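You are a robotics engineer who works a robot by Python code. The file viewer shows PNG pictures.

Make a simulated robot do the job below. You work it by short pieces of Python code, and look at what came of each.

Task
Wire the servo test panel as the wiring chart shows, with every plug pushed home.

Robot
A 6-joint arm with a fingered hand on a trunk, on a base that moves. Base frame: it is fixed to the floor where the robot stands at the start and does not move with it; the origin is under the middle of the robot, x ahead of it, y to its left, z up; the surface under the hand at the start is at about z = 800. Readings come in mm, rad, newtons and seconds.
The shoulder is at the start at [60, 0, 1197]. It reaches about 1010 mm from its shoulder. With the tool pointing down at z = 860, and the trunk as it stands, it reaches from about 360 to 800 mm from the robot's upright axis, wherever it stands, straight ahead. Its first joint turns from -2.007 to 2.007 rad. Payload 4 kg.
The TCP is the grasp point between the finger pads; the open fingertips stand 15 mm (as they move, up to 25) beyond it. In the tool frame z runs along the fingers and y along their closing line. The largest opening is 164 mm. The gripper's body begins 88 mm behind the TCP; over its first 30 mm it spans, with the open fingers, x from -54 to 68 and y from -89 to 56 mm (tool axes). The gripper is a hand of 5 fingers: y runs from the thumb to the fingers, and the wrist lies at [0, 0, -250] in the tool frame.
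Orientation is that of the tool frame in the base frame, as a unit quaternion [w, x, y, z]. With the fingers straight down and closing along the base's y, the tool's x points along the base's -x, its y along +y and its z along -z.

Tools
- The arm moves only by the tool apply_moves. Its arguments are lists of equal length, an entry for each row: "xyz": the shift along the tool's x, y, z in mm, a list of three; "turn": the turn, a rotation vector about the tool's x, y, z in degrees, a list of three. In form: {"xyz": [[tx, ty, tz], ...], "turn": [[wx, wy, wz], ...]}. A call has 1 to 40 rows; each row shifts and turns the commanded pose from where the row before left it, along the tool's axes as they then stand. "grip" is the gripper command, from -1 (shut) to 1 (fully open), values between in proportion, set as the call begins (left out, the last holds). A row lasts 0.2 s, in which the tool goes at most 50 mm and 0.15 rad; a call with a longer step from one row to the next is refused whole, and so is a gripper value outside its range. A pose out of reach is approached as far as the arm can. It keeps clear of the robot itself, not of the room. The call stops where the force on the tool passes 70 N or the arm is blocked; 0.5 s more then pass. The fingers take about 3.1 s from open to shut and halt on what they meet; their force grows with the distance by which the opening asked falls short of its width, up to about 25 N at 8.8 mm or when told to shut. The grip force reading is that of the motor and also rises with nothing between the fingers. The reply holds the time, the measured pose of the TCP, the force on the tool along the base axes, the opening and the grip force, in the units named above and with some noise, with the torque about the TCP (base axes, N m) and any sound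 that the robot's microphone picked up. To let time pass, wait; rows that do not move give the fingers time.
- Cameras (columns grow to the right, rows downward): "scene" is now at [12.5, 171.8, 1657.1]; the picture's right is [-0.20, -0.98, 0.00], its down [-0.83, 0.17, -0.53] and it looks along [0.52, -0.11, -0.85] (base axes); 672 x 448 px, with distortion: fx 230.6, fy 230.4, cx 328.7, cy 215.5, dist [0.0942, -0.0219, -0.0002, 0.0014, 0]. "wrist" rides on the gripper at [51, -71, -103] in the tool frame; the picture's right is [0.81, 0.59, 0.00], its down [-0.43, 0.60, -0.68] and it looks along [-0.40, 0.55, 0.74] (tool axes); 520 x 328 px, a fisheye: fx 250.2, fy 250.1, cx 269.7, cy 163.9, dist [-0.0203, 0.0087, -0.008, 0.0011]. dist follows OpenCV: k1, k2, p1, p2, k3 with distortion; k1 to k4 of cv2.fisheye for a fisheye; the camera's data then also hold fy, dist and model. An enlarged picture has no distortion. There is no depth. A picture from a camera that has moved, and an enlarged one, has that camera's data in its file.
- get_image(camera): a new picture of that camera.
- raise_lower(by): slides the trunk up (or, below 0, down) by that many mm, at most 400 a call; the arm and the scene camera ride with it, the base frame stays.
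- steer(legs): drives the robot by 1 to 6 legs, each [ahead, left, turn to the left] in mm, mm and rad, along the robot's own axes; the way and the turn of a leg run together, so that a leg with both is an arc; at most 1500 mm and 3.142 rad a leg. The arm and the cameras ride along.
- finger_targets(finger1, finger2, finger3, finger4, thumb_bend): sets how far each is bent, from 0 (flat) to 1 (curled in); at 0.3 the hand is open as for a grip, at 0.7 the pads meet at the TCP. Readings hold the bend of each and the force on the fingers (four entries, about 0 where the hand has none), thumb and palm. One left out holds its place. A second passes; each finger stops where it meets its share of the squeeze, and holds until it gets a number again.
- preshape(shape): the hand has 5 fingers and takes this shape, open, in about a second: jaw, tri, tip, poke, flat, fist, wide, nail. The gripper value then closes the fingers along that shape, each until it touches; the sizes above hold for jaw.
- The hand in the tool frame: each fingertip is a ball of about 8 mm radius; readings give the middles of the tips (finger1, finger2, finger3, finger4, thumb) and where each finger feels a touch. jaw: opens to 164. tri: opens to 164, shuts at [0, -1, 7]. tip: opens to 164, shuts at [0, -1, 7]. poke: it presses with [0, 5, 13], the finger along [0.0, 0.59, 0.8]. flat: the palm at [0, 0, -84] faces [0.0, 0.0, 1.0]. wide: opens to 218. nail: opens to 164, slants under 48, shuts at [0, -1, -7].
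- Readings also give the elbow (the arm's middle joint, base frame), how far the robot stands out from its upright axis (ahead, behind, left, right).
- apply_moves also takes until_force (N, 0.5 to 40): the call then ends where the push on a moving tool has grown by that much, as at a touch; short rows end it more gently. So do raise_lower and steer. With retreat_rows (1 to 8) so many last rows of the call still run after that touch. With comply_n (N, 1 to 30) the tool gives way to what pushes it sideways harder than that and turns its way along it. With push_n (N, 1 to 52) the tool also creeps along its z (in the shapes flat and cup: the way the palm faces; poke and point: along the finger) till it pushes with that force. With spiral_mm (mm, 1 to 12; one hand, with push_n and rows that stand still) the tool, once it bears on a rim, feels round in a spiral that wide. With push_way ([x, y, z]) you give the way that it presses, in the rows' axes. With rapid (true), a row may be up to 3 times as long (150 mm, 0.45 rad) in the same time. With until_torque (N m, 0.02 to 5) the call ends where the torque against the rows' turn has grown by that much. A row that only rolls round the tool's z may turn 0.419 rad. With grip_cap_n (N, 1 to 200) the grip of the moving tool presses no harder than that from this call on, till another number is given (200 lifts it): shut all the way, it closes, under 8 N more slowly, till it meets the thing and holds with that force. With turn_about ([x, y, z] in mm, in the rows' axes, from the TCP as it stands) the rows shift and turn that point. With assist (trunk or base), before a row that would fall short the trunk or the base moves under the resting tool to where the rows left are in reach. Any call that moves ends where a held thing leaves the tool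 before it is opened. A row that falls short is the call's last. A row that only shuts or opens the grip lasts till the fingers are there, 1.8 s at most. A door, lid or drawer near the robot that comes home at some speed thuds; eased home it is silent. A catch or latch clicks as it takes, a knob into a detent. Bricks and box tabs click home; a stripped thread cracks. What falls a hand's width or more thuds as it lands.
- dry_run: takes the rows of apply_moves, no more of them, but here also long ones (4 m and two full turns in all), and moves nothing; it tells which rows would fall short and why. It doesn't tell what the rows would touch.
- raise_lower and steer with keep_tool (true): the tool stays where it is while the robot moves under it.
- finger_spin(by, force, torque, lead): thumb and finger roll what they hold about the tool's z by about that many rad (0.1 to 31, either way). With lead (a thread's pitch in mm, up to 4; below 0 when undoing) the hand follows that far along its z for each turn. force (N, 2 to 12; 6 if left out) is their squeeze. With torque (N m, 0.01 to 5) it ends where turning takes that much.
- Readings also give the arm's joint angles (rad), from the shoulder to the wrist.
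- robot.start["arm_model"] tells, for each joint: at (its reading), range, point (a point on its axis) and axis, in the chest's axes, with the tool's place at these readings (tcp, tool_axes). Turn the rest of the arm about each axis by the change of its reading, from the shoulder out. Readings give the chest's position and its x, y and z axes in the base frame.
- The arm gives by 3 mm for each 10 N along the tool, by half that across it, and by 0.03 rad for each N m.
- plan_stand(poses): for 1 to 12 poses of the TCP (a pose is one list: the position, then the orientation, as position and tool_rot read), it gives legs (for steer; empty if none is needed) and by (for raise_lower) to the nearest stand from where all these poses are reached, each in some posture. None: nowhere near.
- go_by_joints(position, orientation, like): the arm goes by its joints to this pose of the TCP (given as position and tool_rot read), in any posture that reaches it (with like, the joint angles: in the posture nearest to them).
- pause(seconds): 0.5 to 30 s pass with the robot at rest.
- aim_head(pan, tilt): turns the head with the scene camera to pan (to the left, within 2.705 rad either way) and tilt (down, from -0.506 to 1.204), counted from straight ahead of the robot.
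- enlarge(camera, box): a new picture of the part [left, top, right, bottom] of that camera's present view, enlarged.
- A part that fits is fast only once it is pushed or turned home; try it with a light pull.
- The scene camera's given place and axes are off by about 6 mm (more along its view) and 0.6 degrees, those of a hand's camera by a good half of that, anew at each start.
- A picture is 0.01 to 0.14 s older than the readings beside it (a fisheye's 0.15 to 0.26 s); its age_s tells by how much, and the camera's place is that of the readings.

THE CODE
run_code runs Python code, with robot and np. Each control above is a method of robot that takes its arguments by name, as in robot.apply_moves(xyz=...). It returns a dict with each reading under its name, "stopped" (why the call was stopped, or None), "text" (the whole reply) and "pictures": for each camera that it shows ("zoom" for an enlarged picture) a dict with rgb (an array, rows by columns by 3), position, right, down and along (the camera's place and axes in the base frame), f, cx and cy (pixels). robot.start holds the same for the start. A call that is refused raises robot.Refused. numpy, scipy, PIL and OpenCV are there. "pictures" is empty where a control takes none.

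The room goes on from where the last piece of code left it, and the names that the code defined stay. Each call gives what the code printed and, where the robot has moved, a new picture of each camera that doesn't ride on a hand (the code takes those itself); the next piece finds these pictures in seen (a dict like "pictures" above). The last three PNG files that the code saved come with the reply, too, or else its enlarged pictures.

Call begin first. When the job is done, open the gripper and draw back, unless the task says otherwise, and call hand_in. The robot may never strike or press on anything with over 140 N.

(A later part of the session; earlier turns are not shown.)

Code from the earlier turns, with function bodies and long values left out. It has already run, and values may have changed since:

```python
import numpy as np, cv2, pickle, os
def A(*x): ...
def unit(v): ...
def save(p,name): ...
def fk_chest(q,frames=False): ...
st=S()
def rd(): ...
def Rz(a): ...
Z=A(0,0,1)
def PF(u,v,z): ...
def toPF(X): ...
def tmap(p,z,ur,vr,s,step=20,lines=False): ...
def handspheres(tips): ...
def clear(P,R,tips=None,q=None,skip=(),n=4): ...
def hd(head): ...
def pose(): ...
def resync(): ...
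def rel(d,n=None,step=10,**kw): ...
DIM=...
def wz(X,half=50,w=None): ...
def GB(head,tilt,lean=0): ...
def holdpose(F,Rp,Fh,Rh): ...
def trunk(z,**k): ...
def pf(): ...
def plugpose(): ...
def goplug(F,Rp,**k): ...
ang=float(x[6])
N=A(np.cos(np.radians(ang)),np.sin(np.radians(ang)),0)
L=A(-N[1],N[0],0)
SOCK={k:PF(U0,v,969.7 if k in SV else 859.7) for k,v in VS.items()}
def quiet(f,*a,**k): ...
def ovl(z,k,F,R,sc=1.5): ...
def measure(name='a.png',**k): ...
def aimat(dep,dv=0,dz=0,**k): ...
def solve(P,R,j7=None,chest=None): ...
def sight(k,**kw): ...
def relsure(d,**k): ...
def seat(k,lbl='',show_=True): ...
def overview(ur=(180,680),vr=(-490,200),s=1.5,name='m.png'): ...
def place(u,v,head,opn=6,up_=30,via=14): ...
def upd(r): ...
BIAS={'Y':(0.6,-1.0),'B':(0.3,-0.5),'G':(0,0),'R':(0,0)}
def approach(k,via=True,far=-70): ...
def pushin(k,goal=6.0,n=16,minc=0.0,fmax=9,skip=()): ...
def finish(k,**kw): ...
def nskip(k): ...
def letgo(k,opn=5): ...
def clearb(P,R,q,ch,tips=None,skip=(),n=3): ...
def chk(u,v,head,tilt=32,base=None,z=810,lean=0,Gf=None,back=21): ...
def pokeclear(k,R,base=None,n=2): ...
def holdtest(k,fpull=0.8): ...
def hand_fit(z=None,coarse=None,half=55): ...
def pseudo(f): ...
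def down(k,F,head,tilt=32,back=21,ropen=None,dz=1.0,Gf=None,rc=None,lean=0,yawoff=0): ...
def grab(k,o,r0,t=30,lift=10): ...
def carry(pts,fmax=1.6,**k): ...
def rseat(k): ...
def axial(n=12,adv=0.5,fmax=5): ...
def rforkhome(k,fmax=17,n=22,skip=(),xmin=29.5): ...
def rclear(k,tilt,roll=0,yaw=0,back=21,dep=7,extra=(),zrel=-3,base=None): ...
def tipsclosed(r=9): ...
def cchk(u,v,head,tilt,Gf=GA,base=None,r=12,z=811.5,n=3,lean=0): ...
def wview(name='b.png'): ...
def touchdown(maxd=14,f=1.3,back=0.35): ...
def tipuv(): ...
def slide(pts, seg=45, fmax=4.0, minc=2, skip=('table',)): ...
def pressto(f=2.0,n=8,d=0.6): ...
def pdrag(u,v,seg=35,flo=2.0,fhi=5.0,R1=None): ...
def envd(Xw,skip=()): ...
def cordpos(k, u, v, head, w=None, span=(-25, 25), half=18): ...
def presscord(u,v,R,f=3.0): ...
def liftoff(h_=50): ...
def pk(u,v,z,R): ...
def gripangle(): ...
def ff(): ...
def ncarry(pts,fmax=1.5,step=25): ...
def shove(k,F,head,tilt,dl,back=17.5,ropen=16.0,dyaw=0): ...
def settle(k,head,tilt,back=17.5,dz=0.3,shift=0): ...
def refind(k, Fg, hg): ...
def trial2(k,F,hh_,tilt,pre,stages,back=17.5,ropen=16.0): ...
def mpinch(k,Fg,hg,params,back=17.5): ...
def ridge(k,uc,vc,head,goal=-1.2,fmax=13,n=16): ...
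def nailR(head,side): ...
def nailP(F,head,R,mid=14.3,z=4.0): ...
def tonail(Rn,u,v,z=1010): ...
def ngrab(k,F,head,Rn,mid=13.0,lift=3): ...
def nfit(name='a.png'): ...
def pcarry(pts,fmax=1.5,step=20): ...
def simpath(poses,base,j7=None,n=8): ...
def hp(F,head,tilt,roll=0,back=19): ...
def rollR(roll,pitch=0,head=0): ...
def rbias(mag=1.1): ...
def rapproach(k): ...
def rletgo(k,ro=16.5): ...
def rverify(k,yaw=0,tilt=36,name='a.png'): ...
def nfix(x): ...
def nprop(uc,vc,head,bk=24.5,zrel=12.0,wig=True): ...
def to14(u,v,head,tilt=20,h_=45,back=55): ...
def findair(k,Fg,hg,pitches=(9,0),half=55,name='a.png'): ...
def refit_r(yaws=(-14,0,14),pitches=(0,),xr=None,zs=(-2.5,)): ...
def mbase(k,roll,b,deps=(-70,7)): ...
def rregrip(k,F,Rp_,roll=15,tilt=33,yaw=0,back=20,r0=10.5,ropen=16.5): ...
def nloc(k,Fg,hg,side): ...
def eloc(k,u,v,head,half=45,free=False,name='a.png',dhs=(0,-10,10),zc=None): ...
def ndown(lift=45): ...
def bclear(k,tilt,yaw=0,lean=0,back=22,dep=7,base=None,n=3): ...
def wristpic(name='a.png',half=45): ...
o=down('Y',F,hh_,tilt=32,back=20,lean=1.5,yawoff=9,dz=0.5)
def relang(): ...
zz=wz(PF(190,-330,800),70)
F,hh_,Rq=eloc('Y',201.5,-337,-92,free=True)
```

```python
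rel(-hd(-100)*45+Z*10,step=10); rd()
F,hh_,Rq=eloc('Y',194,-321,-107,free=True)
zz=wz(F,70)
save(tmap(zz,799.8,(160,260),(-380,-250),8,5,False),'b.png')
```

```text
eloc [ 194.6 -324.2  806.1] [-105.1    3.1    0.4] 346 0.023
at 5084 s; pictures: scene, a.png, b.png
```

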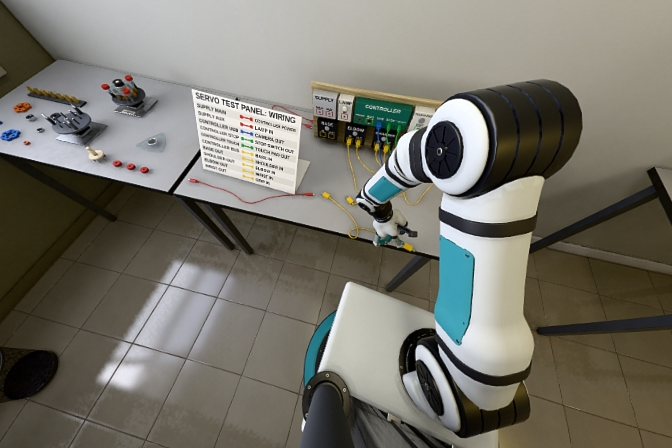

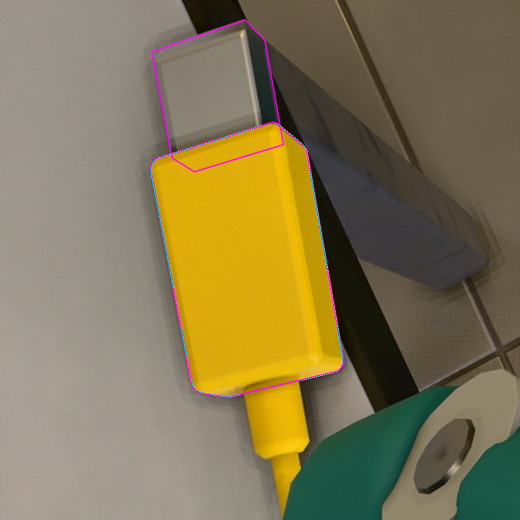

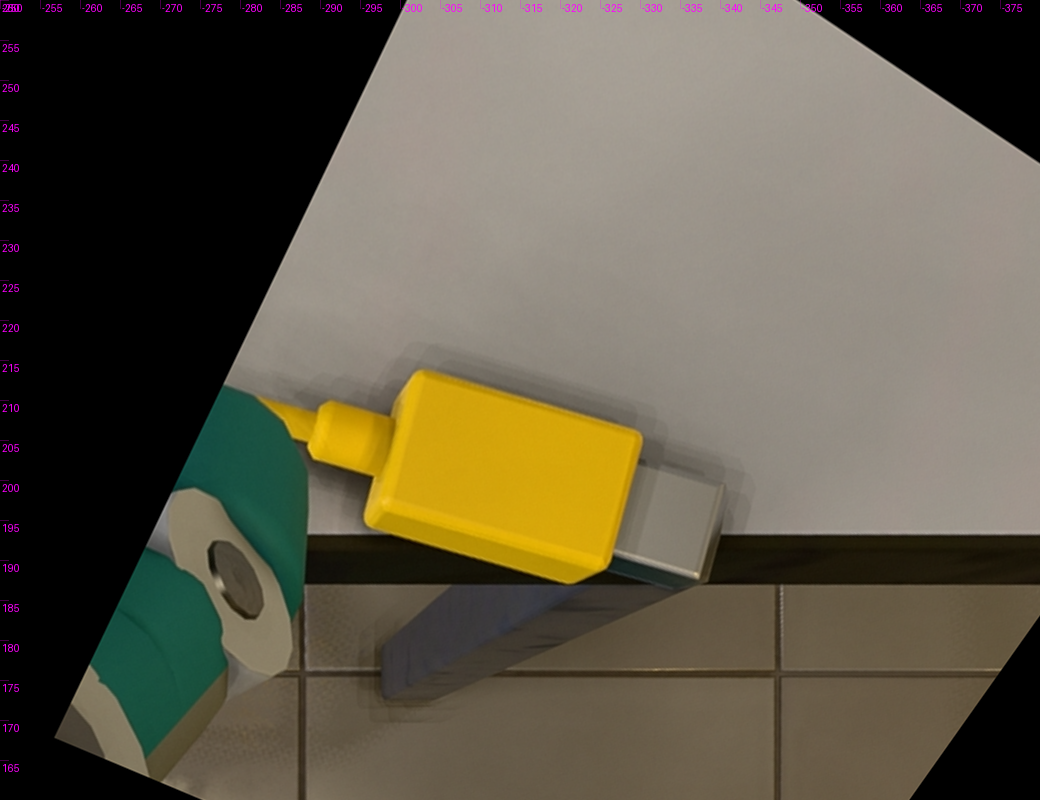

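```python
print(chk(194.6,-324.2,-102,tilt=32,lean=9,z=807.8,back=20)[:2])
o=down('Y',F,hh_,tilt=32,back=20,lean=9,yawoff=3,dz=0.6)
rd(); print(st.r['mean force'],pf()); save(ovl(st.z0,'Y',o[0],o[1],1.0),'a.png')
```

```text
(0.35, array([-0.52,  0.67,  0.  ,  2.22, -0.89,  0.71, -0.08]))
touch z [804.2 809.5] (0.1, 0.9) pre [19.79  0.05 -0.2 ] 274 0.02
[-0.13, -0.11, -0.35] (0.0, 0.1)
at 5092 s; pictures: scene, a.png
```

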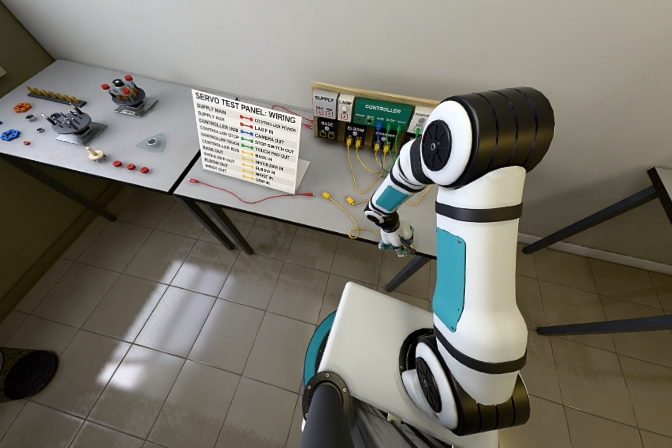

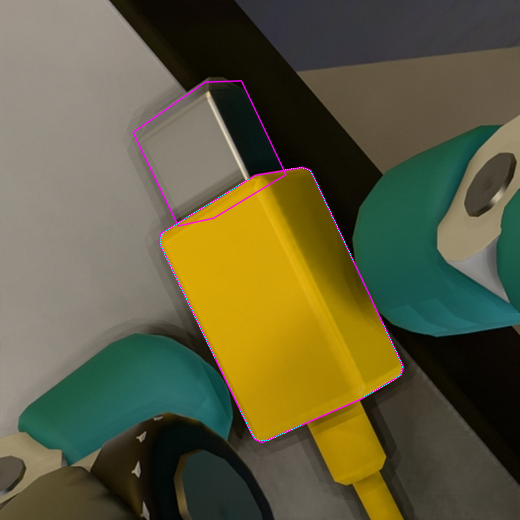

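```python
grab('Y',o,12.3,t=32,lift=12); relang(); print(gripangle())
```

```text
[6.4, 0.0, 0.1, 12.5] [16.1 42.2 20.6] [-15.8  43.5  18.9] [14.4, -4.2, 8.8] [-14.6, -5.5, 9.6] [0.45, 0.17, 5.22]
[5.2, 0.0, 0.0, 13.9] [16.1 42.2 20.6] [-15.8  43.5  18.9] [13.7, -5.6, 8.3] [-14.0, -5.3, 9.7] [2.14, -1.11, 8.82]
[8.4, 0.0, 0.1, 8.4] [16.1 42.2 20.6] [-15.8  43.5  18.9] [13.1, -7.9, 8.4] [-14.8, -8.1, 8.4] [-0.14, -0.29, -0.02]
[8.4, 0.0, 0.0, 8.4] [16.1 42.2 20.6] [-15.8  43.5  18.9] [13.1, -7.9, 8.4] [-14.8, -8.1, 8.4] [0.48, -0.26, -0.2]
plug [ 195.48 -325.48  817.61] hpr [-103.01    2.55    5.4 ] from pinch [18.42  0.01 -0.57] n 129 0.012 F (8.4, 8.4)
wrist [ 449.9  113.4 1068.7] tilt 34.3 pinch line [ 1.3 -3.5]
[-5.0, -5.0]
at 5096 s; pictures: scene, a.png
```

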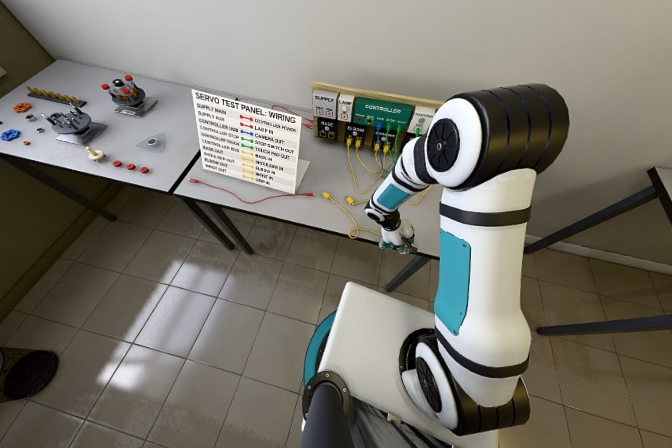

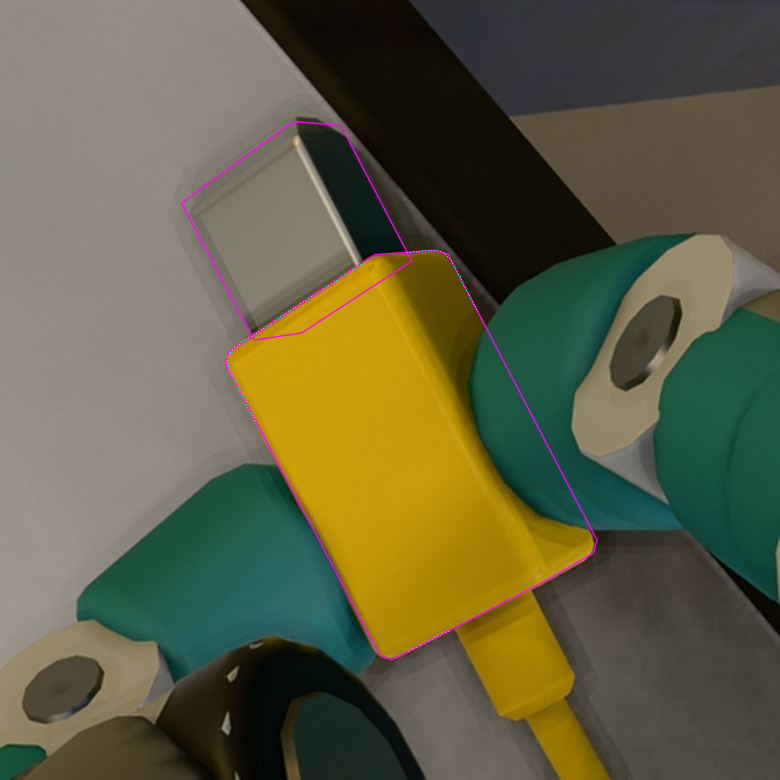

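```python
def wristgap(P,R,q,ch):
    # cylinder about joint-6 axis
    _,pts=fk_chest(q,True); Cx=np.array(st.r['chest axes']).T
    w=Cx@pts[5]+ch; f=Cx@pts[4]+ch
    ax=unit(np.cross(R[:,2],w-f)); e1=R[:,2]; e2=np.cross(ax,e1)
    W=P+R@A([0,0,-250.])
    X=A([W+ax*s+rr*(np.cos(t)*e1+np.sin(t)*e2) for s,rr in ((-46,25),(-40,39),(-20,39),(0,39),(20,39),(40,39),(46,25),(46,0),(-46,0)) for t in np.linspace(0,2*np.pi,24,endpoint=False)])
    return round(float(envd(X)['chart'].min()),1),np.round(toPF(ax),2)
res_=[]
for x in (-130,-30,60):
  for y in (-100,-200,-340,-450):
    for zc in (1000,1100,1200,1300,1400):
        if x>-100 and zc<1350: continue
        b=A([x,y,zc],float) if False else np.array([x,y,zc],float)
        P,R=holdpose(SOCK['BI']-N*5,Rz(ang),st.Fh,st.Rh)
        m,q=solve(P,R,chest=b)
        if q is None or m<0.1: continue
        g,ax=wristgap(P,R,q,b)
        res_.append((g,x,y,zc,round(m,2),np.round(q[4:],2),ax))
for r_ in sorted(res_,key=lambda t:-t[0])[:14]: print(r_)
```

```text
Traceback (most recent call last):
  File "code531", line 18, in <module>
    g,ax=wristgap(P,R,q,b)
         ~~~~~~~~^^^^^^^^^
  File "code531", line 3, in wristgap
    _,pts=fk_chest(q,True); Cx=np.array(st.r['chest axes']).T
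    ^^^^^
ValueError: too many values to unpack (expected 2)
at 5096 s; pictures: none, as the robot has not moved
```

```python
print(pseudo(fk_chest)); o_=fk_chest(A(st.r['joint angles']),True); print(len(o_),[np.shape(x) for x in o_])
```

```text
swap
  np .eye|self 4 ()1 =>T lis0 =>Ts
  range 7 ()1 get_iter for_iter =>i end_for
  A AM 'axis' [] i [] ()1 =>ax
  np .linalg .norm|self ax ()1 0.5 bool(>) JF
  Rot .from_rotvec|self unit ax ()1 q, i [] AM 'at' [] i [] - * ()1 .as_matrix|self ()0 =>R A AM 'point' [] i [] ()1 =>p
  np .eye|self 4 ()1 =>M, R M None 3 sli2 None 3 sli2 tup2 => p, R p @ - M None 3 sli2 3 tup2 => T, M @ =>T
  Ts .append|self T .copy|self ()0 ()1 J
  np .array|self AM 'tool_axes' [] ()1 .T =>R0 np .linalg .svd|self R0 ()1 unpack_s =>u, s =>vt, u vt @ =>R0
  T None 3 sli2 None 3 sli2 tup2 [] A AM 'tcp' [] ()1 @ T None 3 sli2 3 tup2 [] + =>P, T None 3 sli2 None 3 sli2 tup2 [] R0 @ =>R
  frames to_bool JF P, R range 7 ()1 get_iter i swap lis0 swap get_iter for_iter =>i, Ts i [] None 3 sli2 None 3 sli2 tup2 [] A AM 'point' [] i [] ()1 @ Ts, i [] None 3 sli2 3 tup2 [] + list_app J end_for swap =>i tup3 ret  swap =>i reraise
  P, R tup2 ret 
3 [(3,), (3, 3), (7, 3)]
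at 5096 s; pictures: none, as the robot has not moved
```

```python
def wristgap(P,R,q,ch):
    pts=fk_chest(q,True)[2]; Cx=np.array(st.r['chest axes']).T
    w=Cx@pts[5]+ch; f=Cx@pts[4]+ch
    ax=unit(np.cross(R[:,2],w-f)); e1=R[:,2]; e2=np.cross(ax,e1)
    W=P+R@A([0,0,-250.])
    X=A([W+ax*s+rr*(np.cos(t)*e1+np.sin(t)*e2) for s,rr in ((-46,25),(-40,39),(-20,39),(0,39),(20,39),(40,39),(46,25),(46,0),(-46,0)) for t in np.linspace(0,2*np.pi,24,endpoint=False)])
    return round(float(envd(X)['chart'].min()),1),np.round(toPF(ax),2)
res_=[]
for x in (-130,-30,60):
  for y in (-100,-200,-340,-450):
    for zc in (1000,1100,1200,1300,1400):
        if x>-100 and zc<1350: continue
        b=np.array([x,y,zc],float)
        P,R=holdpose(SOCK['BI']-N*5,Rz(ang),st.Fh,st.Rh)
        m,q=solve(P,R,chest=b)
        if q is None or m<0.1: continue
        g,ax=wristgap(P,R,q,b)
        res_.append((g,x,y,zc,round(m,2),np.round(q[4:],2),ax))
for r_ in sorted(res_,key=lambda t:-t[0])[:24]: print(r_)
```

```text
(8.4, -130, -200, 1300, 1.18, array([-1.24,  0.24, -1.47]), array([0.82, 0.09, 0.57]))
(8.3, -30, -340, 1400, 0.8, array([-1.05,  0.42, -1.44]), array([0.82, 0.12, 0.57]))
(6.6, -130, -100, 1200, 0.97, array([-1.43,  0.15, -1.39]), array([0.81, 0.16, 0.56]))
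(6.5, -130, -200, 1400, 0.95, array([-1.32,  0.23, -1.39]), array([0.81, 0.17, 0.56]))
(5.9, -130, -200, 1200, 1.14, array([-0.95,  0.27, -1.76]), array([ 0.82, -0.2 ,  0.54]))
(3.1, 60, -340, 1400, 0.95, array([-1.4 ,  0.42, -0.95]), array([0.66, 0.56, 0.49]))
(0.2, -130, -340, 1300, 0.54, array([-0.62,  0.55, -2.01]), array([ 0.76, -0.44,  0.48]))
(0.0, -130, -100, 1400, 0.59, array([-2.28,  0.19, -0.53]), array([0.4 , 0.85, 0.34]))
(-0.0, -130, -340, 1200, 0.8, array([-0.61,  0.56, -2.02]), array([ 0.75, -0.45,  0.48]))
(-0.3, -30, -200, 1400, 0.81, array([-2.06,  0.32, -0.52]), array([0.39, 0.86, 0.33]))
(-0.9, -130, -200, 1100, 0.94, array([-0.67,  0.37, -2.06]), array([ 0.74, -0.49,  0.47]))
(-1.6, -30, -100, 1400, 0.26, array([-2.6 ,  0.39, -0.1 ]), array([0.06, 0.99, 0.12]))
(-1.7, -130, -100, 1100, 0.89, array([-0.72,  0.22, -2.11]), array([ 0.72, -0.53,  0.45]))
(-1.7, -130, -340, 1100, 0.78, array([-0.53,  0.64, -2.11]), array([ 0.72, -0.53,  0.45]))
(-2.4, -130, -100, 1000, 0.56, array([-0.4 ,  0.38, -2.44]), array([ 0.55, -0.77,  0.32]))
(-3.2, -130, -100, 1300, 0.79, array([-2.07,  0.17, -0.74]), array([0.54, 0.73, 0.42]))
(-3.2, 60, -100, 1400, 0.23, array([-2.63,  0.55,  0.06]), array([-0.07,  1.  ,  0.03]))
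(-3.3, -130, -200, 1000, 0.73, array([-0.47,  0.51, -2.28]), array([ 0.64, -0.66,  0.39]))
(-3.6, -130, -340, 1000, 0.64, array([-0.45,  0.77, -2.22]), array([ 0.67, -0.62,  0.41]))
(-3.6, 60, -200, 1400, 0.63, array([-2.23,  0.44, -0.21]), array([0.15, 0.97, 0.18]))
at 5096 s; pictures: none, as the robot has not moved
```

```python
if 'handspheres0' not in globals(): handspheres0=handspheres
WR=[55]
def handspheres(tips):
    C,rad,nm=handspheres0(tips); rad=np.array(rad,float); rad[nm.index('wrist')]=WR[0]
    return C,rad,nm
WR[0]=39
for b in ([-130,-230,1300],[-130,-260,1340],[-130,-290,1400],[-100,-280,1350]):
  b=np.array(b,float)
  for roll,yaw in ((0,0),(1.5,1.5)):
    out=[]
    for dep in (-70,-40,-20,0,8):
        P,R=holdpose(SOCK['BI']+N*(dep-12.3),rollR(roll,0,yaw),st.Fh,st.Rh)
        m,q=solve(P,R,chest=b); g,ax=wristgap(P,R,q,b)
        out.append((dep,round(m,2),round(q[5],2),g))
    print(b,roll,yaw,out,clearb(P,R,q,b,None,n=4))
print(pseudo(approach)); print(pseudo(pushin))
```

```text
[-130. -230. 1300.] 0 0 [(-70, 1.12, np.float64(0.28), 36.3), (-40, 1.15, np.float64(0.27), 14.4), (-20, 1.15, np.float64(0.27), 8.2), (0, 1.14, np.float64(0.27), 9.1), (8, 1.1, np.float64(0.28), 6.1)] [(5.7, 'chart', 'wrist'), (11.4, 'knob', 'f5l0'), (14.0, 'lower', 'f1l2'), (14.5, 'lamp', 'cam')]
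[-130. -230. 1300.] 1.5 1.5 [(-70, 1.07, np.float64(0.25), 40.3), (-40, 1.19, np.float64(0.23), 20.0), (-20, 1.19, np.float64(0.22), 12.8), (0, 1.16, np.float64(0.22), 16.7), (8, 1.13, np.float64(0.23), 15.3)] [(10.9, 'knob', 'f5l0'), (11.1, 'lamp', 'cam'), (13.6, 'lower', 'f1l2'), (13.7, 'upper', 'cam')]
[-130. -260. 1340.] 0 0 [(-70, 1.11, np.float64(0.3), 36.3), (-40, 1.12, np.float64(0.3), 15.7), (-20, 1.04, np.float64(0.3), 12.9), (0, 0.94, np.float64(0.32), 8.8), (8, 0.89, np.float64(0.33), 5.9)] [(5.7, 'chart', 'wrist'), (11.4, 'knob', 'f5l0'), (14.0, 'lower', 'f1l2'), (14.5, 'lamp', 'cam')]
[-130. -260. 1340.] 1.5 1.5 [(-70, 1.15, np.float64(0.26), 40.4), (-40, 1.15, np.float64(0.25), 21.6), (-20, 1.07, np.float64(0.25), 16.8), (0, 0.97, np.float64(0.27), 18.0), (8, 0.92, np.float64(0.28), 15.3)] [(10.9, 'knob', 'f5l0'), (11.1, 'lamp', 'cam'), (13.6, 'lower', 'f1l2'), (13.7, 'upper', 'cam')]
[-130. -290. 1400.] 0 0 [(-70, 0.98, np.float64(0.33), 36.8), (-40, 0.83, np.float64(0.34), 17.6), (-20, 0.7, np.float64(0.37), 14.5), (0, 0.53, np.float64(0.42), 7.8), (8, 0.43, np.float64(0.45), 1.3)] [(5.7, 'chart', 'wrist'), (11.4, 'knob', 'f5l0'), (14.0, 'lower', 'f1l2'), (14.5, 'lamp', 'cam')]
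[-130. -290. 1400.] 1.5 1.5 [(-70, 1.01, np.float64(0.28), 40.9), (-40, 0.87, np.float64(0.29), 23.4), (-20, 0.75, np.float64(0.31), 22.1), (0, 0.59, np.float64(0.35), 15.5), (8, 0.51, np.float64(0.38), 9.4)] [(10.9, 'knob', 'f5l0'), (11.1, 'lamp', 'cam'), (13.6, 'lower', 'f1l2'), (13.7, 'upper', 'cam')]
[-100. -280. 1350.] 0 0 [(-70, 1.08, np.float64(0.33), 36.5), (-40, 1.09, np.float64(0.32), 14.4), (-20, 1.06, np.float64(0.32), 7.4), (0, 0.97, np.float64(0.33), 8.2), (8, 0.93, np.float64(0.34), 6.5)] [(5.7, 'chart', 'wrist'), (11.4, 'knob', 'f5l0'), (14.0, 'lower', 'f1l2'), (14.5, 'lamp', 'cam')]
[-100. -280. 1350.] 1.5 1.5 [(-70, 1.12, np.float64(0.29), 40.5), (-40, 1.14, np.float64(0.28), 20.1), (-20, 1.09, np.float64(0.27), 12.4), (0, 1.0, np.float64(0.28), 15.5), (8, 0.96, np.float64(0.29), 15.6)] [(10.9, 'knob', 'f5l0'), (11.1, 'lamp', 'cam'), (13.6, 'lower', 'f1l2'), (13.7, 'upper', 'cam')]
  k st =>sk SOCK k [] .copy|self ()0 st =>T BIAS st .k [] unpack_s =>dv, dz
  via to_bool JF
  plugpose ()0 unpack_s =>F, Rp_ goplug PF toPF F ()1 0 [] toPF F ()1 1 [] max toPF F ()1 2 [] 850 ()2 ()3 Rp_ 20 ('step',) ()3 aimat far 5 ('astep',) ()2
  aimat -27 12 ('step',) ()2 rd ()0 quiet sight k ()2 hand_fit ()0
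  aimat -11 dv, dz 8 0 ('step', 'minc') ()5 rd ()0 sight k ()1 hand_fit ()0
  st .inf 'n' [] 50 bool(<) JT min pf ()0 ()1 1.5 bool(<) JF Exception 'plug not seen' ()1 raise_va
  aimat -3 dv, dz 4 -3 ('step', 'minc') ()5 rd ()0 seat k 'at -3' ()2 ret 
  seat k False ('show_',) ()2 unpack_s =>gap, t =>e st .rel 0 [] =>x0 BIAS st .k [] unpack_s =>dv, dz lis0 =>log 'steps' =>out
  range n ()1 get_iter for_iter =>i end_for
  st .rel 0 [] DIM st .k [] 'Lm' [] + =>lev
  t 0 [] 1.2 bool(<) JF L neg np .clip|self t 1 [] dv - -1 1 ()3 * 0.7 * t 0 [] -0.5 < * =>corr J
  L np .clip|self np .radians|self e 0 [] ()1 lev * 0.7 * -0.9 0.9 ()3 * Z np .clip|self np .radians|self e 1 [] ()1 lev * 0.7 * -0.9 0.9 ()3 * - =>corr
  rel N 1.5 * corr + 2 0 ('n', 'filt') ()3 rd ()0 gap =>g0 seat k False ('show_',) ()2 unpack_s =>gap, t =>e clear pose ()0 'skip' skip map1 ()1 0 [] =>c toPF st .r 'mean force' [] ()1 =>f
  log .append|self 'gap ' gap '.1f' format_w ' tip' t 1 None binary_s format_s ' hpr' np .round|self e 1 ()2 format_s ' x' st .rel 0 [] '.1f' format_w ' z' st .rel 2 [] '.1f' format_w ' F' np .round|self f 1 ()2 format_s ' ' c 0 [] 3 bool(<) JF c J '' format_s str14 ()1
  gap, goal bool(<) JF 'in' =>out J
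  t 0 [] 1.3 bool(<) JF f 0 [] -3.2 bool(<) JF 'rim' =>out J
  st .rel 0 [] x0 5 - bool(<) JT min pf ()0 ()1 1.5 bool(<) JF 'slip' =>out J
  c 0 [] minc bool(<) JF 'near ' c 1 [] + =>out J
  f 0 [] fmax neg bool(<) JF 'force' =>out J
  J
  J
  print '\n' .join|self out 'in' bool(==) JF log -2 None binary_s J log ()1 ()1 print out len log ()1 ()2 out ret
at 5096 s; pictures: none, as the robot has not moved
```

```python
WR[0]=55
ok=carry([(215,-310,860,-100,0),(250,-220,920,-85,0),(290,-110,970,-65,0)])
trunk(1335,keep_tool=True)
X_,Y_,H_=st.r['robot x, y, heading']
r=robot.steer(legs=[[-130-X_,-255-Y_,0]],keep_tool=True); upd(r); rd(); resync(); print(st.r['robot x, y, heading'],pf())
ok=carry([(390,-20,990,-35,0),(480,30,930,-10,0),(525,70,880,0,0)])
measure(); relang(); print(st.r['joint angles'])
z=overview(ur=(170,660),vr=(-300,250),s=1.8)
```

```text
(215, -310, 860, -100, 0) F [ 0.7 -0.1 -0.3] (8.4, 8.4)
(250, -220, 920, -85, 0) F [-0.3  0.1 -0.6] (8.4, 8.5)
(290, -110, 970, -65, 0) F [ 0.1 -0.4  0.2] (8.4, 8.4)
trunk None [-187.1, -331.9, 1335.4]
[-131.9, -255.1, 0.003] (8.3, 8.3)
(390, -20, 990, -35, 0) F [ 0.2  0.1 -0.2] (8.3, 8.3)
(480, 30, 930, -10, 0) F [-0.3 -0.  -0.4] (8.2, 8.3)
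(525, 70, 880, 0, 0) F [-0.2 -0.  -0.1] (8.2, 8.2)
plug [525.32  69.48 879.87] hpr [-2.01 -1.02  2.07] from pinch [19.41  0.19 -0.88] n 150 0.019 F (8.2, 8.2)
wrist [ 454.6  115.5 1072.4] tilt 33.0 pinch line [ 3.2 -1.5]
[-0.679, 1.15, 0.0, 1.571, -2.03, 0.284, -0.592]
at 5120 s; pictures: scene, a.png, m.png
```

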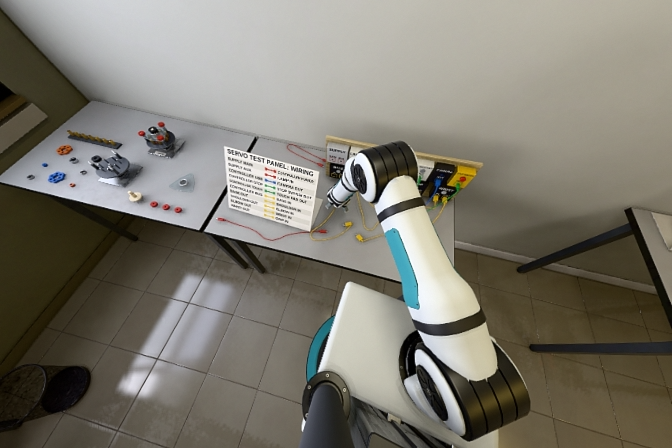

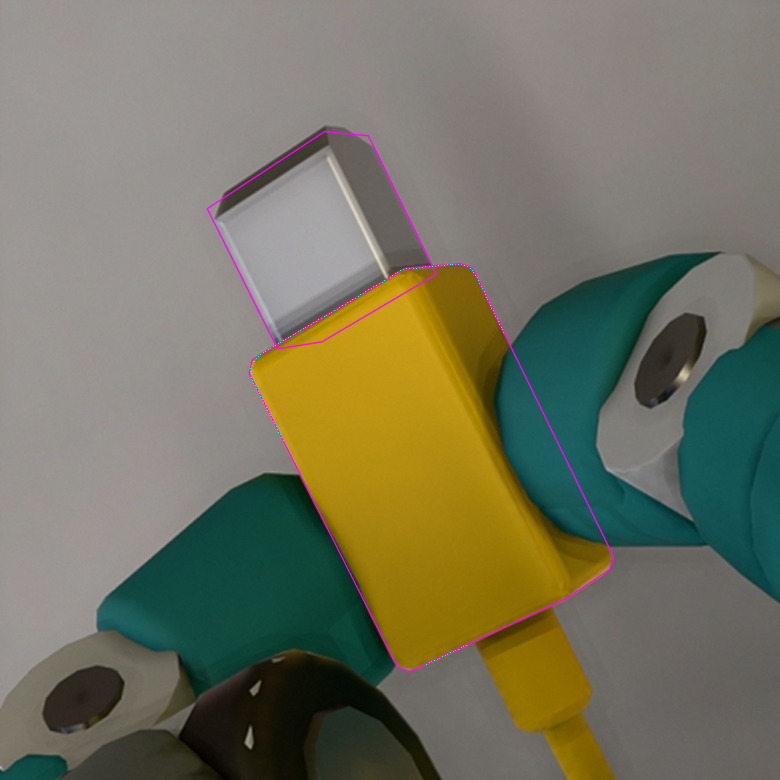

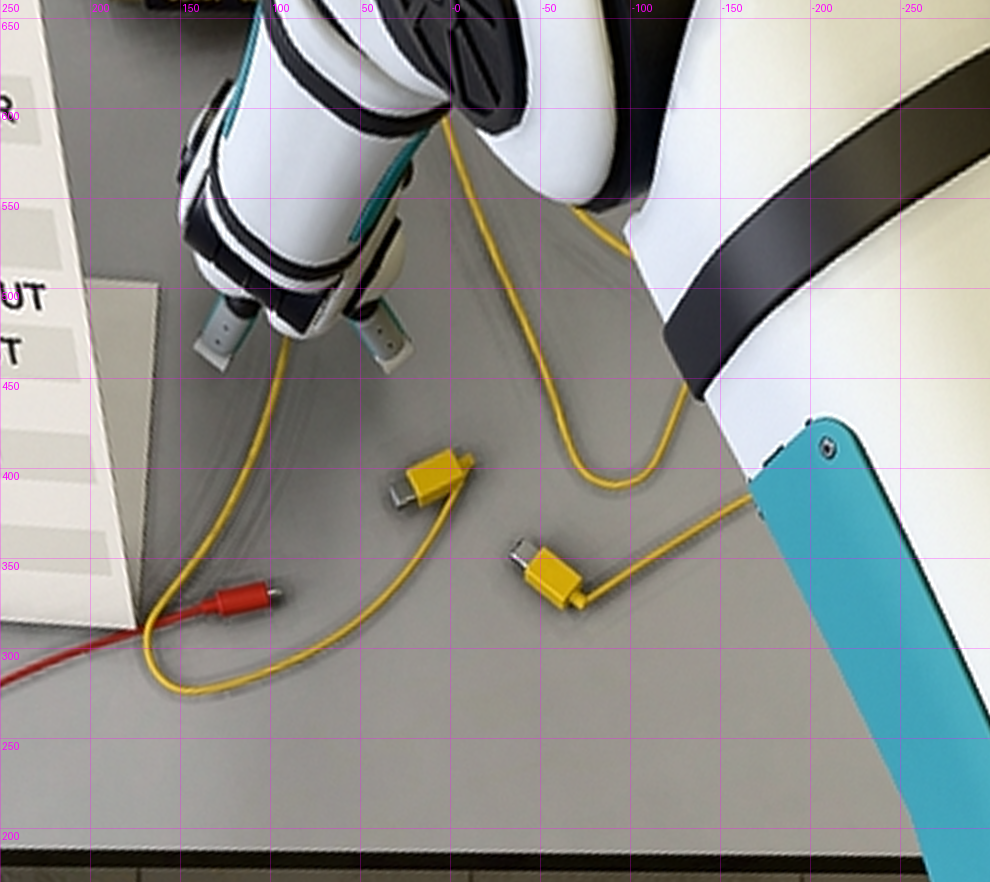

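```python
print(pseudo(aimat)); print(pseudo(seat)); print(BIAS); print(pseudo(finish)); print(pseudo(letgo)); print(pseudo(holdtest))
ROFF=rollR(1.5,0,2.0)
def aimo(dep,dv=0,dz=0,**k):
    goplug(st.T+N*dep+L*dv+Z*dz-ROFF@A([DIM[st.k]['Lm'],0,0]),ROFF,**k)
st.sk='BI'; st.T=SOCK['BI'].copy()
def wg():
    P,R=pose(); return wristgap(P,R,A(st.r['joint angles']),A(st.r['chest position']))
WR[0]=41
aimo(-70,-25,5,step=10); rd(); aimo(-45,0,0,step=8); rd(); sight('BI'); print(wg(),clear(*pose())[:3])
wristpic(half=30)
```

```text
Rz ang ()1 =>Rp_
  DIM st .k [] 'round' [] to_bool JF
  pose ()0 unpack_s =>P, R R st .Rh @ =>Rc np .cross|self Rc None None sli2 0 tup2 [] N ()2 =>ax rv ax np .linalg .norm|self ax ()1 1e-12 + / np .arcsin|self np .linalg .norm|self ax ()1 ()1 * False ()2 Rc @ =>Rp_
  goplug st .T N dep DIM st .k [] 'Lm' [] - * + L dv * + Z dz * + Rp_ tup2 map0 k dict_mer ()1 ret 
  hand_fit 60 ('half',) ()1 unpack_s =>F, Rp_ facefit st .z k st .T F, Rp_ tup2 ()4 unpack_s =>q, du =>dv toPF st .r .get|self 'mean force' ()1 copy to_bool JT st .r 'ft_force' [] ()1 =>f
  st .T q 8 bool(>) JF N du * L dv * + J N neg 0.25 * f 0 [] * + =>T toPF F, Rp_ None None sli2 0 tup2 [] DIM st .k [] 'Lm' [] * + T - ()1 =>t hpr Rp_ ()1 =>e, F T - neg N @ =>gap
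  show_ to_bool JF print lbl 'gap %.1f' gap % 'tip' t 'hpr' e 'pinch' st .rel 'F' f pf ()0 'face q%.0f %.1f %.1f' q, du dv tup3 % ()12
  gap st =>gap gap, t e tup3 ret 
{'Y': (0.6, -1.0), 'B': (0.8, -0.7), 'G': (0.7, -0.8), 'R': (0.7, -0.8)}
  letgo k ()1 =>im poke k tup1 map0 kw dict_mer ()1 =>ok hand14 22 ()1 verify k ()1 ret 
  toPF st .r 'mean force' [] ()1 =>f rel N max f 0 [] 0.55 * -4.5 ()2 * 2 0 ('n', 'filt') ()3 max fstate 1 ()1 0 [] RC st .k [] 1.5 - ()2 max fstate 4 ()1 0 [] RC st .k [] 1.5 - ()2 =>r4, r1
  any k tup1 <fn> set_func nbrs k ()1 get_iter ()0 ()1 to_bool JF 3.2 J opn 1.5 + =>o1 any k tup1 <fn> set_func nbrs k ()1 get_iter ()0 ()1 to_bool JF 3.2 J opn 1.5 + =>o4
  setf r1, o1 + r4, o4 + ('f1', 'f4') ()2 print 'open' pf ()0 ' ' ('end',) ()3
  relsure N neg DIM st .k [] 'L' [] st .rel 0 [] - 14 + * Z 5 * + 3 ('step',) ()2 rd ()0 resync ()0
  quiet sight k ()2 plugin k st .k DIM st .k [] 'Lm' [] st .gap - ()3 unpack_s =>F1, R1 =>im, F1 st .T - neg N @ st =>gap im ret 
  st .gap =>g0 lis0 =>out
  range 8 ()1 get_iter for_iter =>i end_for
  rel N neg 1.4 * 2 0 ('n', 'filt') ()3 rd ()0 seat k False ('show_',) ()2 unpack_s =>g, t =>e toPF st .r 'mean force' [] ()1 0 [] =>f, out .append|self g '.1f' format_w ':' f '.1f' format_w str3 ()1
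  f, fpull bool(>) JT g, g0 1.2 + bool(>) JT J J
  print 'holdtest' ' ' .join|self out ()1 ()2 f fpull > copy to_bool JF g g0 1.0 + < ret 
sight [ 1.12 -1.31  0.09] rms 0.00 BI
(22.5, array([0.78, 0.31, 0.54])) [(11.2, 'chart', 'neck'), (46.0, 'foot', 'f3l1'), (46.8, 'table', 'f2l1')]
at 5123 s; pictures: scene, a.png
```

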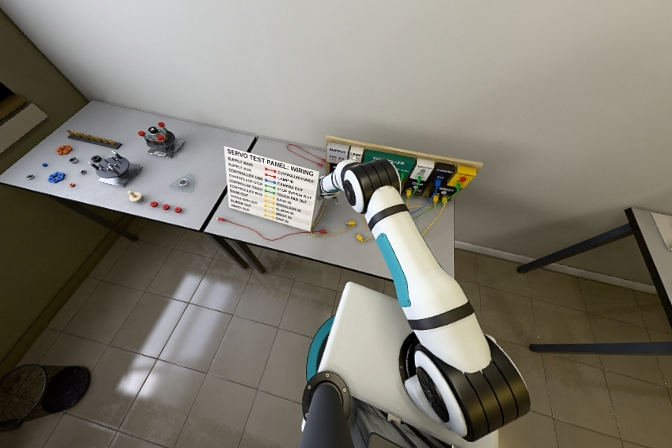

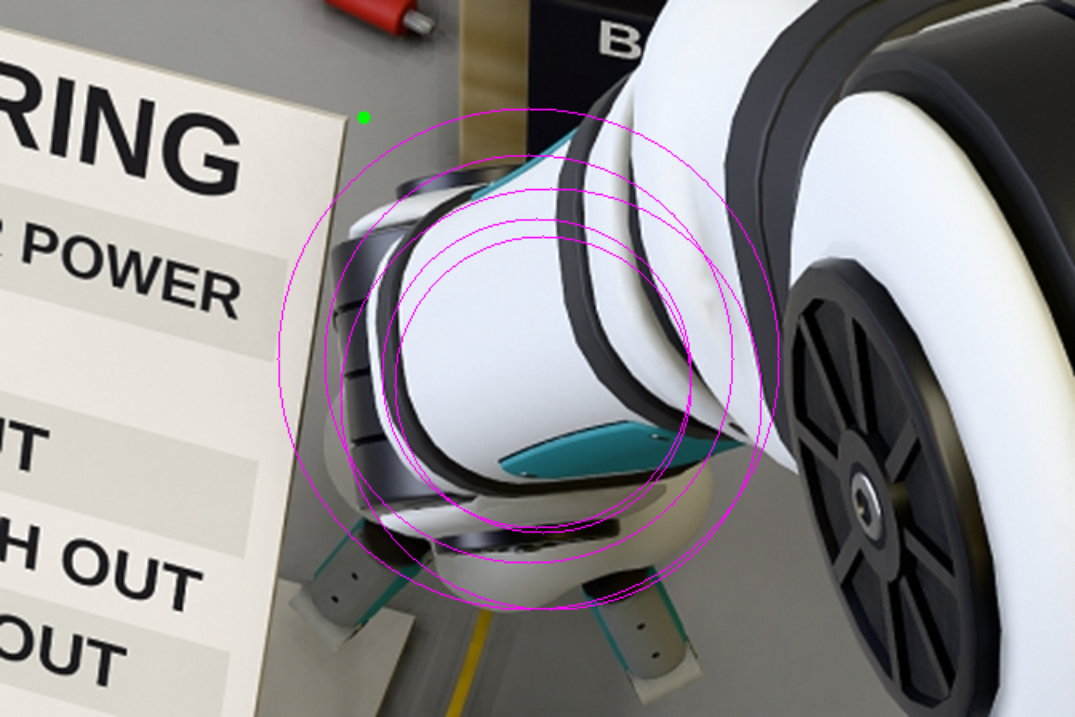

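```python
print(st.r['mean force'],st.r['wrist_torque'])
hand_fit()
aimo(-27,0,0,step=4,until_force=1.5); rd(); quiet(sight,'BI'); hand_fit(); print(wg(),clear(*pose())[:2],st.r['mean force'],st.r['wrist_torque'])
aimo(-11,0.6,-1.0,step=4,minc=0,until_force=1.5); rd(); sight('BI'); hand_fit(); print(wg(),clear(*pose())[:2],st.r['mean force'],st.r['wrist_torque'])
wristpic(half=30,name='b.png')
seat('BI','at -11')
```

```text
[-0.02, -0.02, -0.33] [0.04, 0.0, -0.03]
(19.5, array([0.82, 0.14, 0.55])) [(14.7, 'chart', 'neck'), (37.3, 'lamp', 'cam')] [-0.07, -0.04, -0.44] [-0.03, 0.02, -0.02]
sight [ 1.11 -0.65 -0.19] rms 0.01 BI BO
(18.1, array([ 0.84, -0.02,  0.54])) [(13.6, 'chart', 'neck'), (24.7, 'lamp', 'cam')] [0.14, 0.23, -0.6] [0.0, 0.0, -0.02]
at -11 gap 24.4 tip [-12.08   1.7   -0.87] hpr [2.09 0.   1.19] pinch [19.43  0.22 -1.01] F [ 0.16  0.21 -0.6 ] (8.2, 8.2) face q31 0.1 -0.2
at 5128 s; pictures: scene, b.png
```

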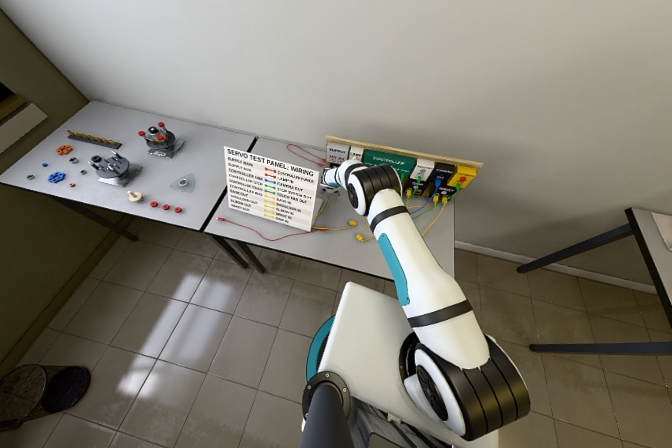

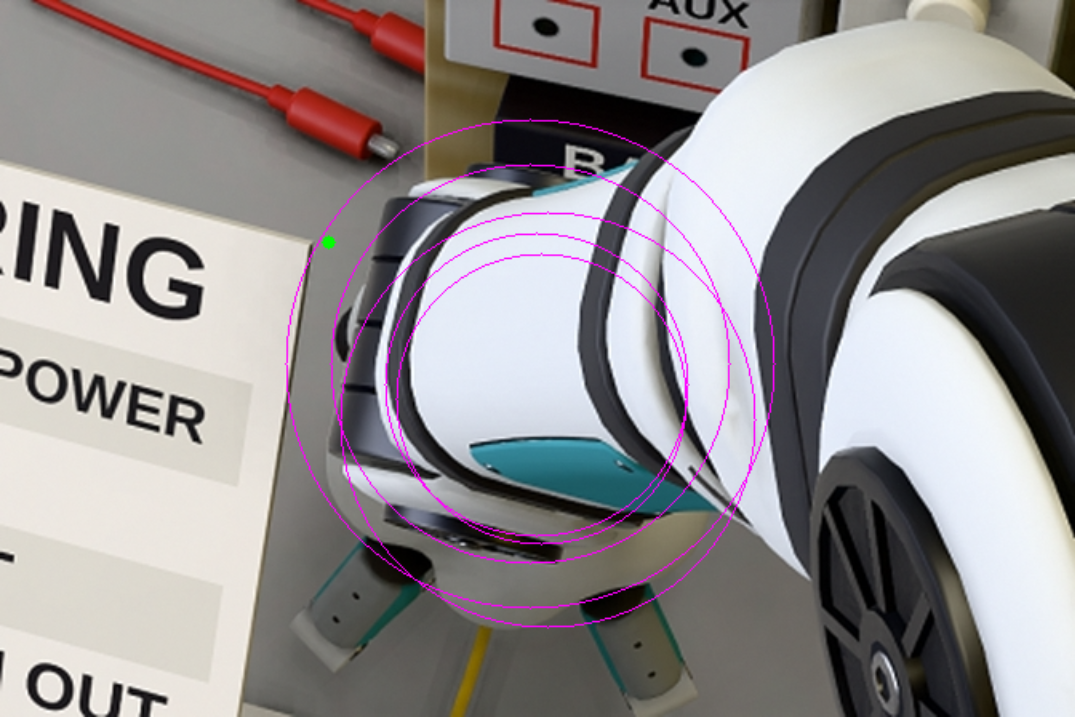

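```python
ROFF=rollR(0.5,0,0.7)
aimo(-3,0.6,-1.0,step=3,minc=0); rd(); g,t,e=seat('BI','at -3')
if abs(t[1]-0.6)>0.4 or abs(t[2]+1.0)>0.4:
    relsure(L*(0.6-t[1])+Z*(-1.0-t[2])*0.7,n=2,filt=0); rd(); g,t,e=seat('BI','adj')
print(wg())
out=pushin('BI',goal=4.5,n=14,skip=nskip('BI'))
print(wg(),clear(*pose())[:3])
save(ovl(st.z,st.k,*plugpose()),'a.png')
```

```text
at -3 gap 14.4 tip [-2.12  0.07 -1.12] hpr [0.71 0.05 0.52] pinch [19.44  0.23 -1.03] F [ 0.   -0.17 -0.07] (8.1, 8.2) face q35 -0.8 0.8
adj gap 14.8 tip [-2.49  0.87 -1.04] hpr [ 0.74 -0.    0.53] pinch [19.44  0.23 -1.06] F [-0.12 -0.24  0.26] (8.3, 8.2) face q35 -0.4 0.5
(11.2, array([ 0.84, -0.13,  0.53]))
gap 14.0 tip[ 1.04 -1.03] hpr[0.7 0.  0.6] x19.4 z-1.0 F[ 0.3  0.2 -0.1] 
gap 11.9 tip[-0.02 -1.03] hpr[0.7 0.  0.7] x19.4 z-1.0 F[-0.1  0.1 -0.1] 
gap 10.9 tip[ 0.79 -1.02] hpr[ 0.7 -0.1  1. ] x19.3 z-1.1 F[-0.7  0.2 -0.4] 
gap 10.5 tip[ 0.13 -0.61] hpr[-0.2 -0.9  1.4] x18.8 z-1.2 F[-1.6  0.4 -0.1] 
gap 9.7 tip[ 0.28 -0.05] hpr[-0.3 -1.6  1.6] x18.5 z-0.8 F[-2.6 -0.3  0.2] 
gap 9.2 tip[ 0.37 -0.13] hpr[-0.5 -0.9  1.7] x18.3 z-0.9 F[-3.4  0.2 -0.1] 
gap 8.8 tip[-0.01 -0.14] hpr[ 0.2 -0.4  1.2] x18.5 z-0.9 F[-3.9  0.1 -0.2] 
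gap 6.7 tip[ 0.26 -0.29] hpr[-0.6  0.3  1.7] x18.5 z-0.9 F[-3.3 -0.3  0.1] 
gap 6.4 tip[ 0.71 -0.17] hpr[-1.3 -0.3  1.7] x18.1 z-1.0 F[-4.3 -0.4  0.2] 
gap 5.6 tip[ 0.67 -0.83] hpr[-0.5  0.1  1.6] x18.3 z-1.2 F[-6.  -0.3  0.5] 
gap 5.4 tip[ 0.22 -0.35] hpr[ 0.2 -1.2  1. ] x18.1 z-0.6 F[-6.8  0.3  0.4] 
gap 4.8 tip[ 0.34 -0.34] hpr[-0.3 -0.6  1.5] x17.1 z-0.7 F[-7.4  0.2  0.6] (2.0, 'upper', 'cam')
gap 4.7 tip[ 0.22 -0.09] hpr[-1.3 -0.8  1.6] x16.5 z-0.5 F[-8.4  0.2  0.4] (0.5, 'upper', 'cam')
gap 4.7 tip[-0.21  0.44] hpr[-1.  -1.2  1.8] x16.3 z-0.0 F[-9.5  0.8  0.5] (-1.0, 'upper', 'cam')
near upper 14
(2.9, array([ 0.81, -0.3 ,  0.5 ])) [(-1.0, 'upper', 'cam'), (-0.2, 'knob', 'f5l0'), (4.7, 'lamp', 'cam')]
at 5149 s; pictures: scene, a.png
```

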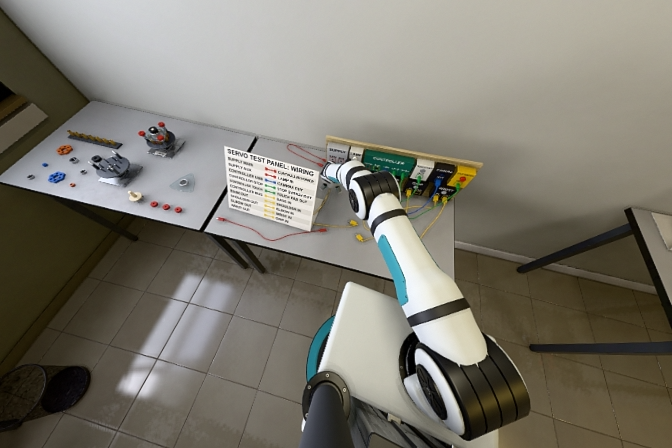

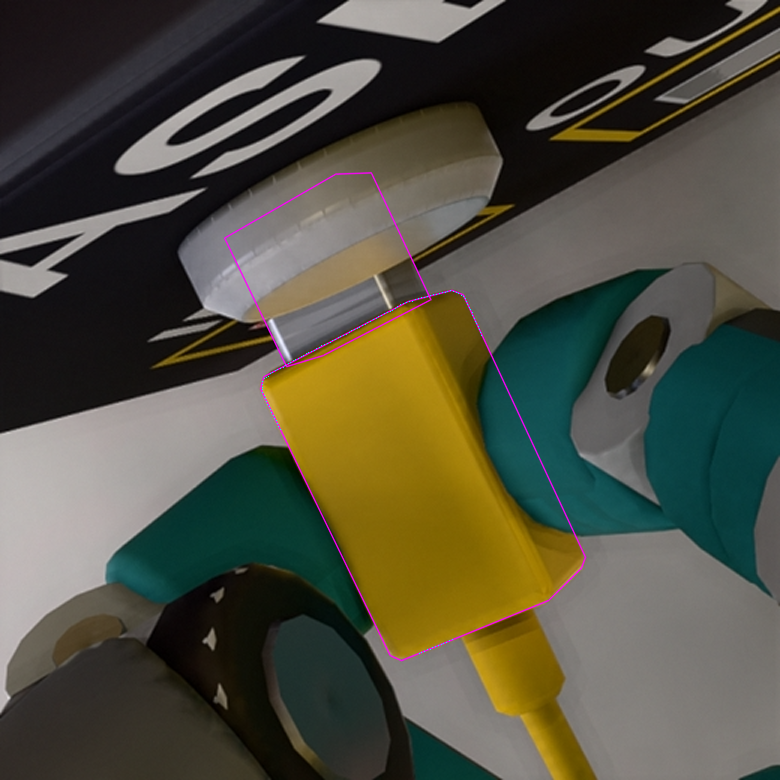

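```python
print(st.r['finger forces'],st.r['touch'],st.r['wrist_torque'])
im=letgo('BI'); save(im,'a.png'); print(st.gap,wg(),clear(*pose())[:3])
WR[0]=55
for yaw in (15,20,25,30):
    for t in (44,48,55):
        print(yaw,t,pokeclear('BI',GB(yaw,t),n=3))
```

```text
[9.5, 0.0, 0.0, 10.0, 0.0, 0.0] [[7.3, -1.9, 6.0], None, None, [-10.1, -4.2, 8.2], None] [0.04, 0.0, 0.02]
open (0.0, 0.1) in socket: front [-4.14  0.32 -0.39] hpr [0.06 0.65 1.43] 361 0.023
4.1410992110851454 (17.0, array([ 0.84, -0.04,  0.54])) [(7.8, 'chart', 'neck'), (27.2, 'lamp', 'cam'), (30.2, 'knob', 'f1l1')]
15 44 (0.55, [(0.6, 'knob', 'f3l1'), (3.5, 'lower', 'f3l0'), (5.1, 'upper', 'f3l0')], array([-0.67,  1.39,  0.  ,  1.17, -2.21,  0.26,  2.45]))
15 48 (0.34, [(3.7, 'knob', 'f3l1'), (8.5, 'lower', 'f3l0'), (9.3, 'upper', 'f3l0')], array([-0.67,  1.4 ,  0.  ,  1.19, -2.42,  0.35,  2.66]))
15 55 (0.17, [(9.2, 'knob', 'f3l1'), (16.2, 'lower', 'f3l1'), (17.7, 'upper', 'f3l0')], array([-0.68,  1.43,  0.  ,  1.22, -2.59,  0.51,  2.83]))
20 44 (0.34, [(-1.4, 'knob', 'f3l1'), (0.6, 'lower', 'f3l0'), (2.6, 'upper', 'f3l0')], array([-0.64,  1.38,  0.  ,  1.19, -2.51,  0.23,  2.67]))
20 48 (0.17, [(1.6, 'knob', 'f3l1'), (5.2, 'lower', 'f3l0'), (6.2, 'upper', 'f3l0')], array([-0.65,  1.39,  0.  ,  1.21, -2.67,  0.32,  2.83]))
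20 55 (0.05, [(6.8, 'knob', 'f3l1'), (13.5, 'lower', 'f3l0'), (14.1, 'upper', 'f3l0')], array([-0.65,  1.42,  0.  ,  1.24, -2.79,  0.5 ,  2.95]))
25 44 (-0.01, [(-3.4, 'knob', 'f3l1'), (-1.9, 'lower', 'f3l0'), (0.6, 'upper', 'f3l0')], array([-0.62,  1.38,  0.  ,  1.2 , -2.87,  0.21,  2.94]))
25 48 (-0.09, [(-0.5, 'knob', 'f3l1'), (2.2, 'lower', 'f3l0'), (3.4, 'upper', 'f3l0')], array([-0.62,  1.38,  0.  ,  1.23, -2.95,  0.31,  3.01]))
25 55 (-0.14, [(4.6, 'knob', 'f3l1'), (10.0, 'lower', 'f3l0'), (10.7, 'upper', 'f3l0')], array([-0.62,  1.42,  0.  ,  1.25, -3.  ,  0.49,  3.06]))
30 44 (-0.16, [(-5.1, 'knob', 'f3l1'), (-3.7, 'lower', 'f3l1'), (-0.6, 'upper', 'f3l0')], array([-0.59,  1.37,  0.  ,  1.2 ,  3.02,  0.2 , -3.04]))
30 48 (-0.19, [(-2.4, 'knob', 'f3l1'), (-0.3, 'lower', 'f3l0'), (1.1, 'upper', 'f3l0')], array([-0.59,  1.38,  0.  ,  1.23,  3.05,  0.31, -3.08]))
30 55 (-0.22, [(2.5, 'knob', 'f3l1'), (6.7, 'lower', 'f3l0'), (7.5, 'upper', 'f3l0')], array([-0.59,  1.41,  0.  ,  1.26,  3.08,  0.49, -3.1 ]))
at 5153 s; pictures: scene, a.png
```

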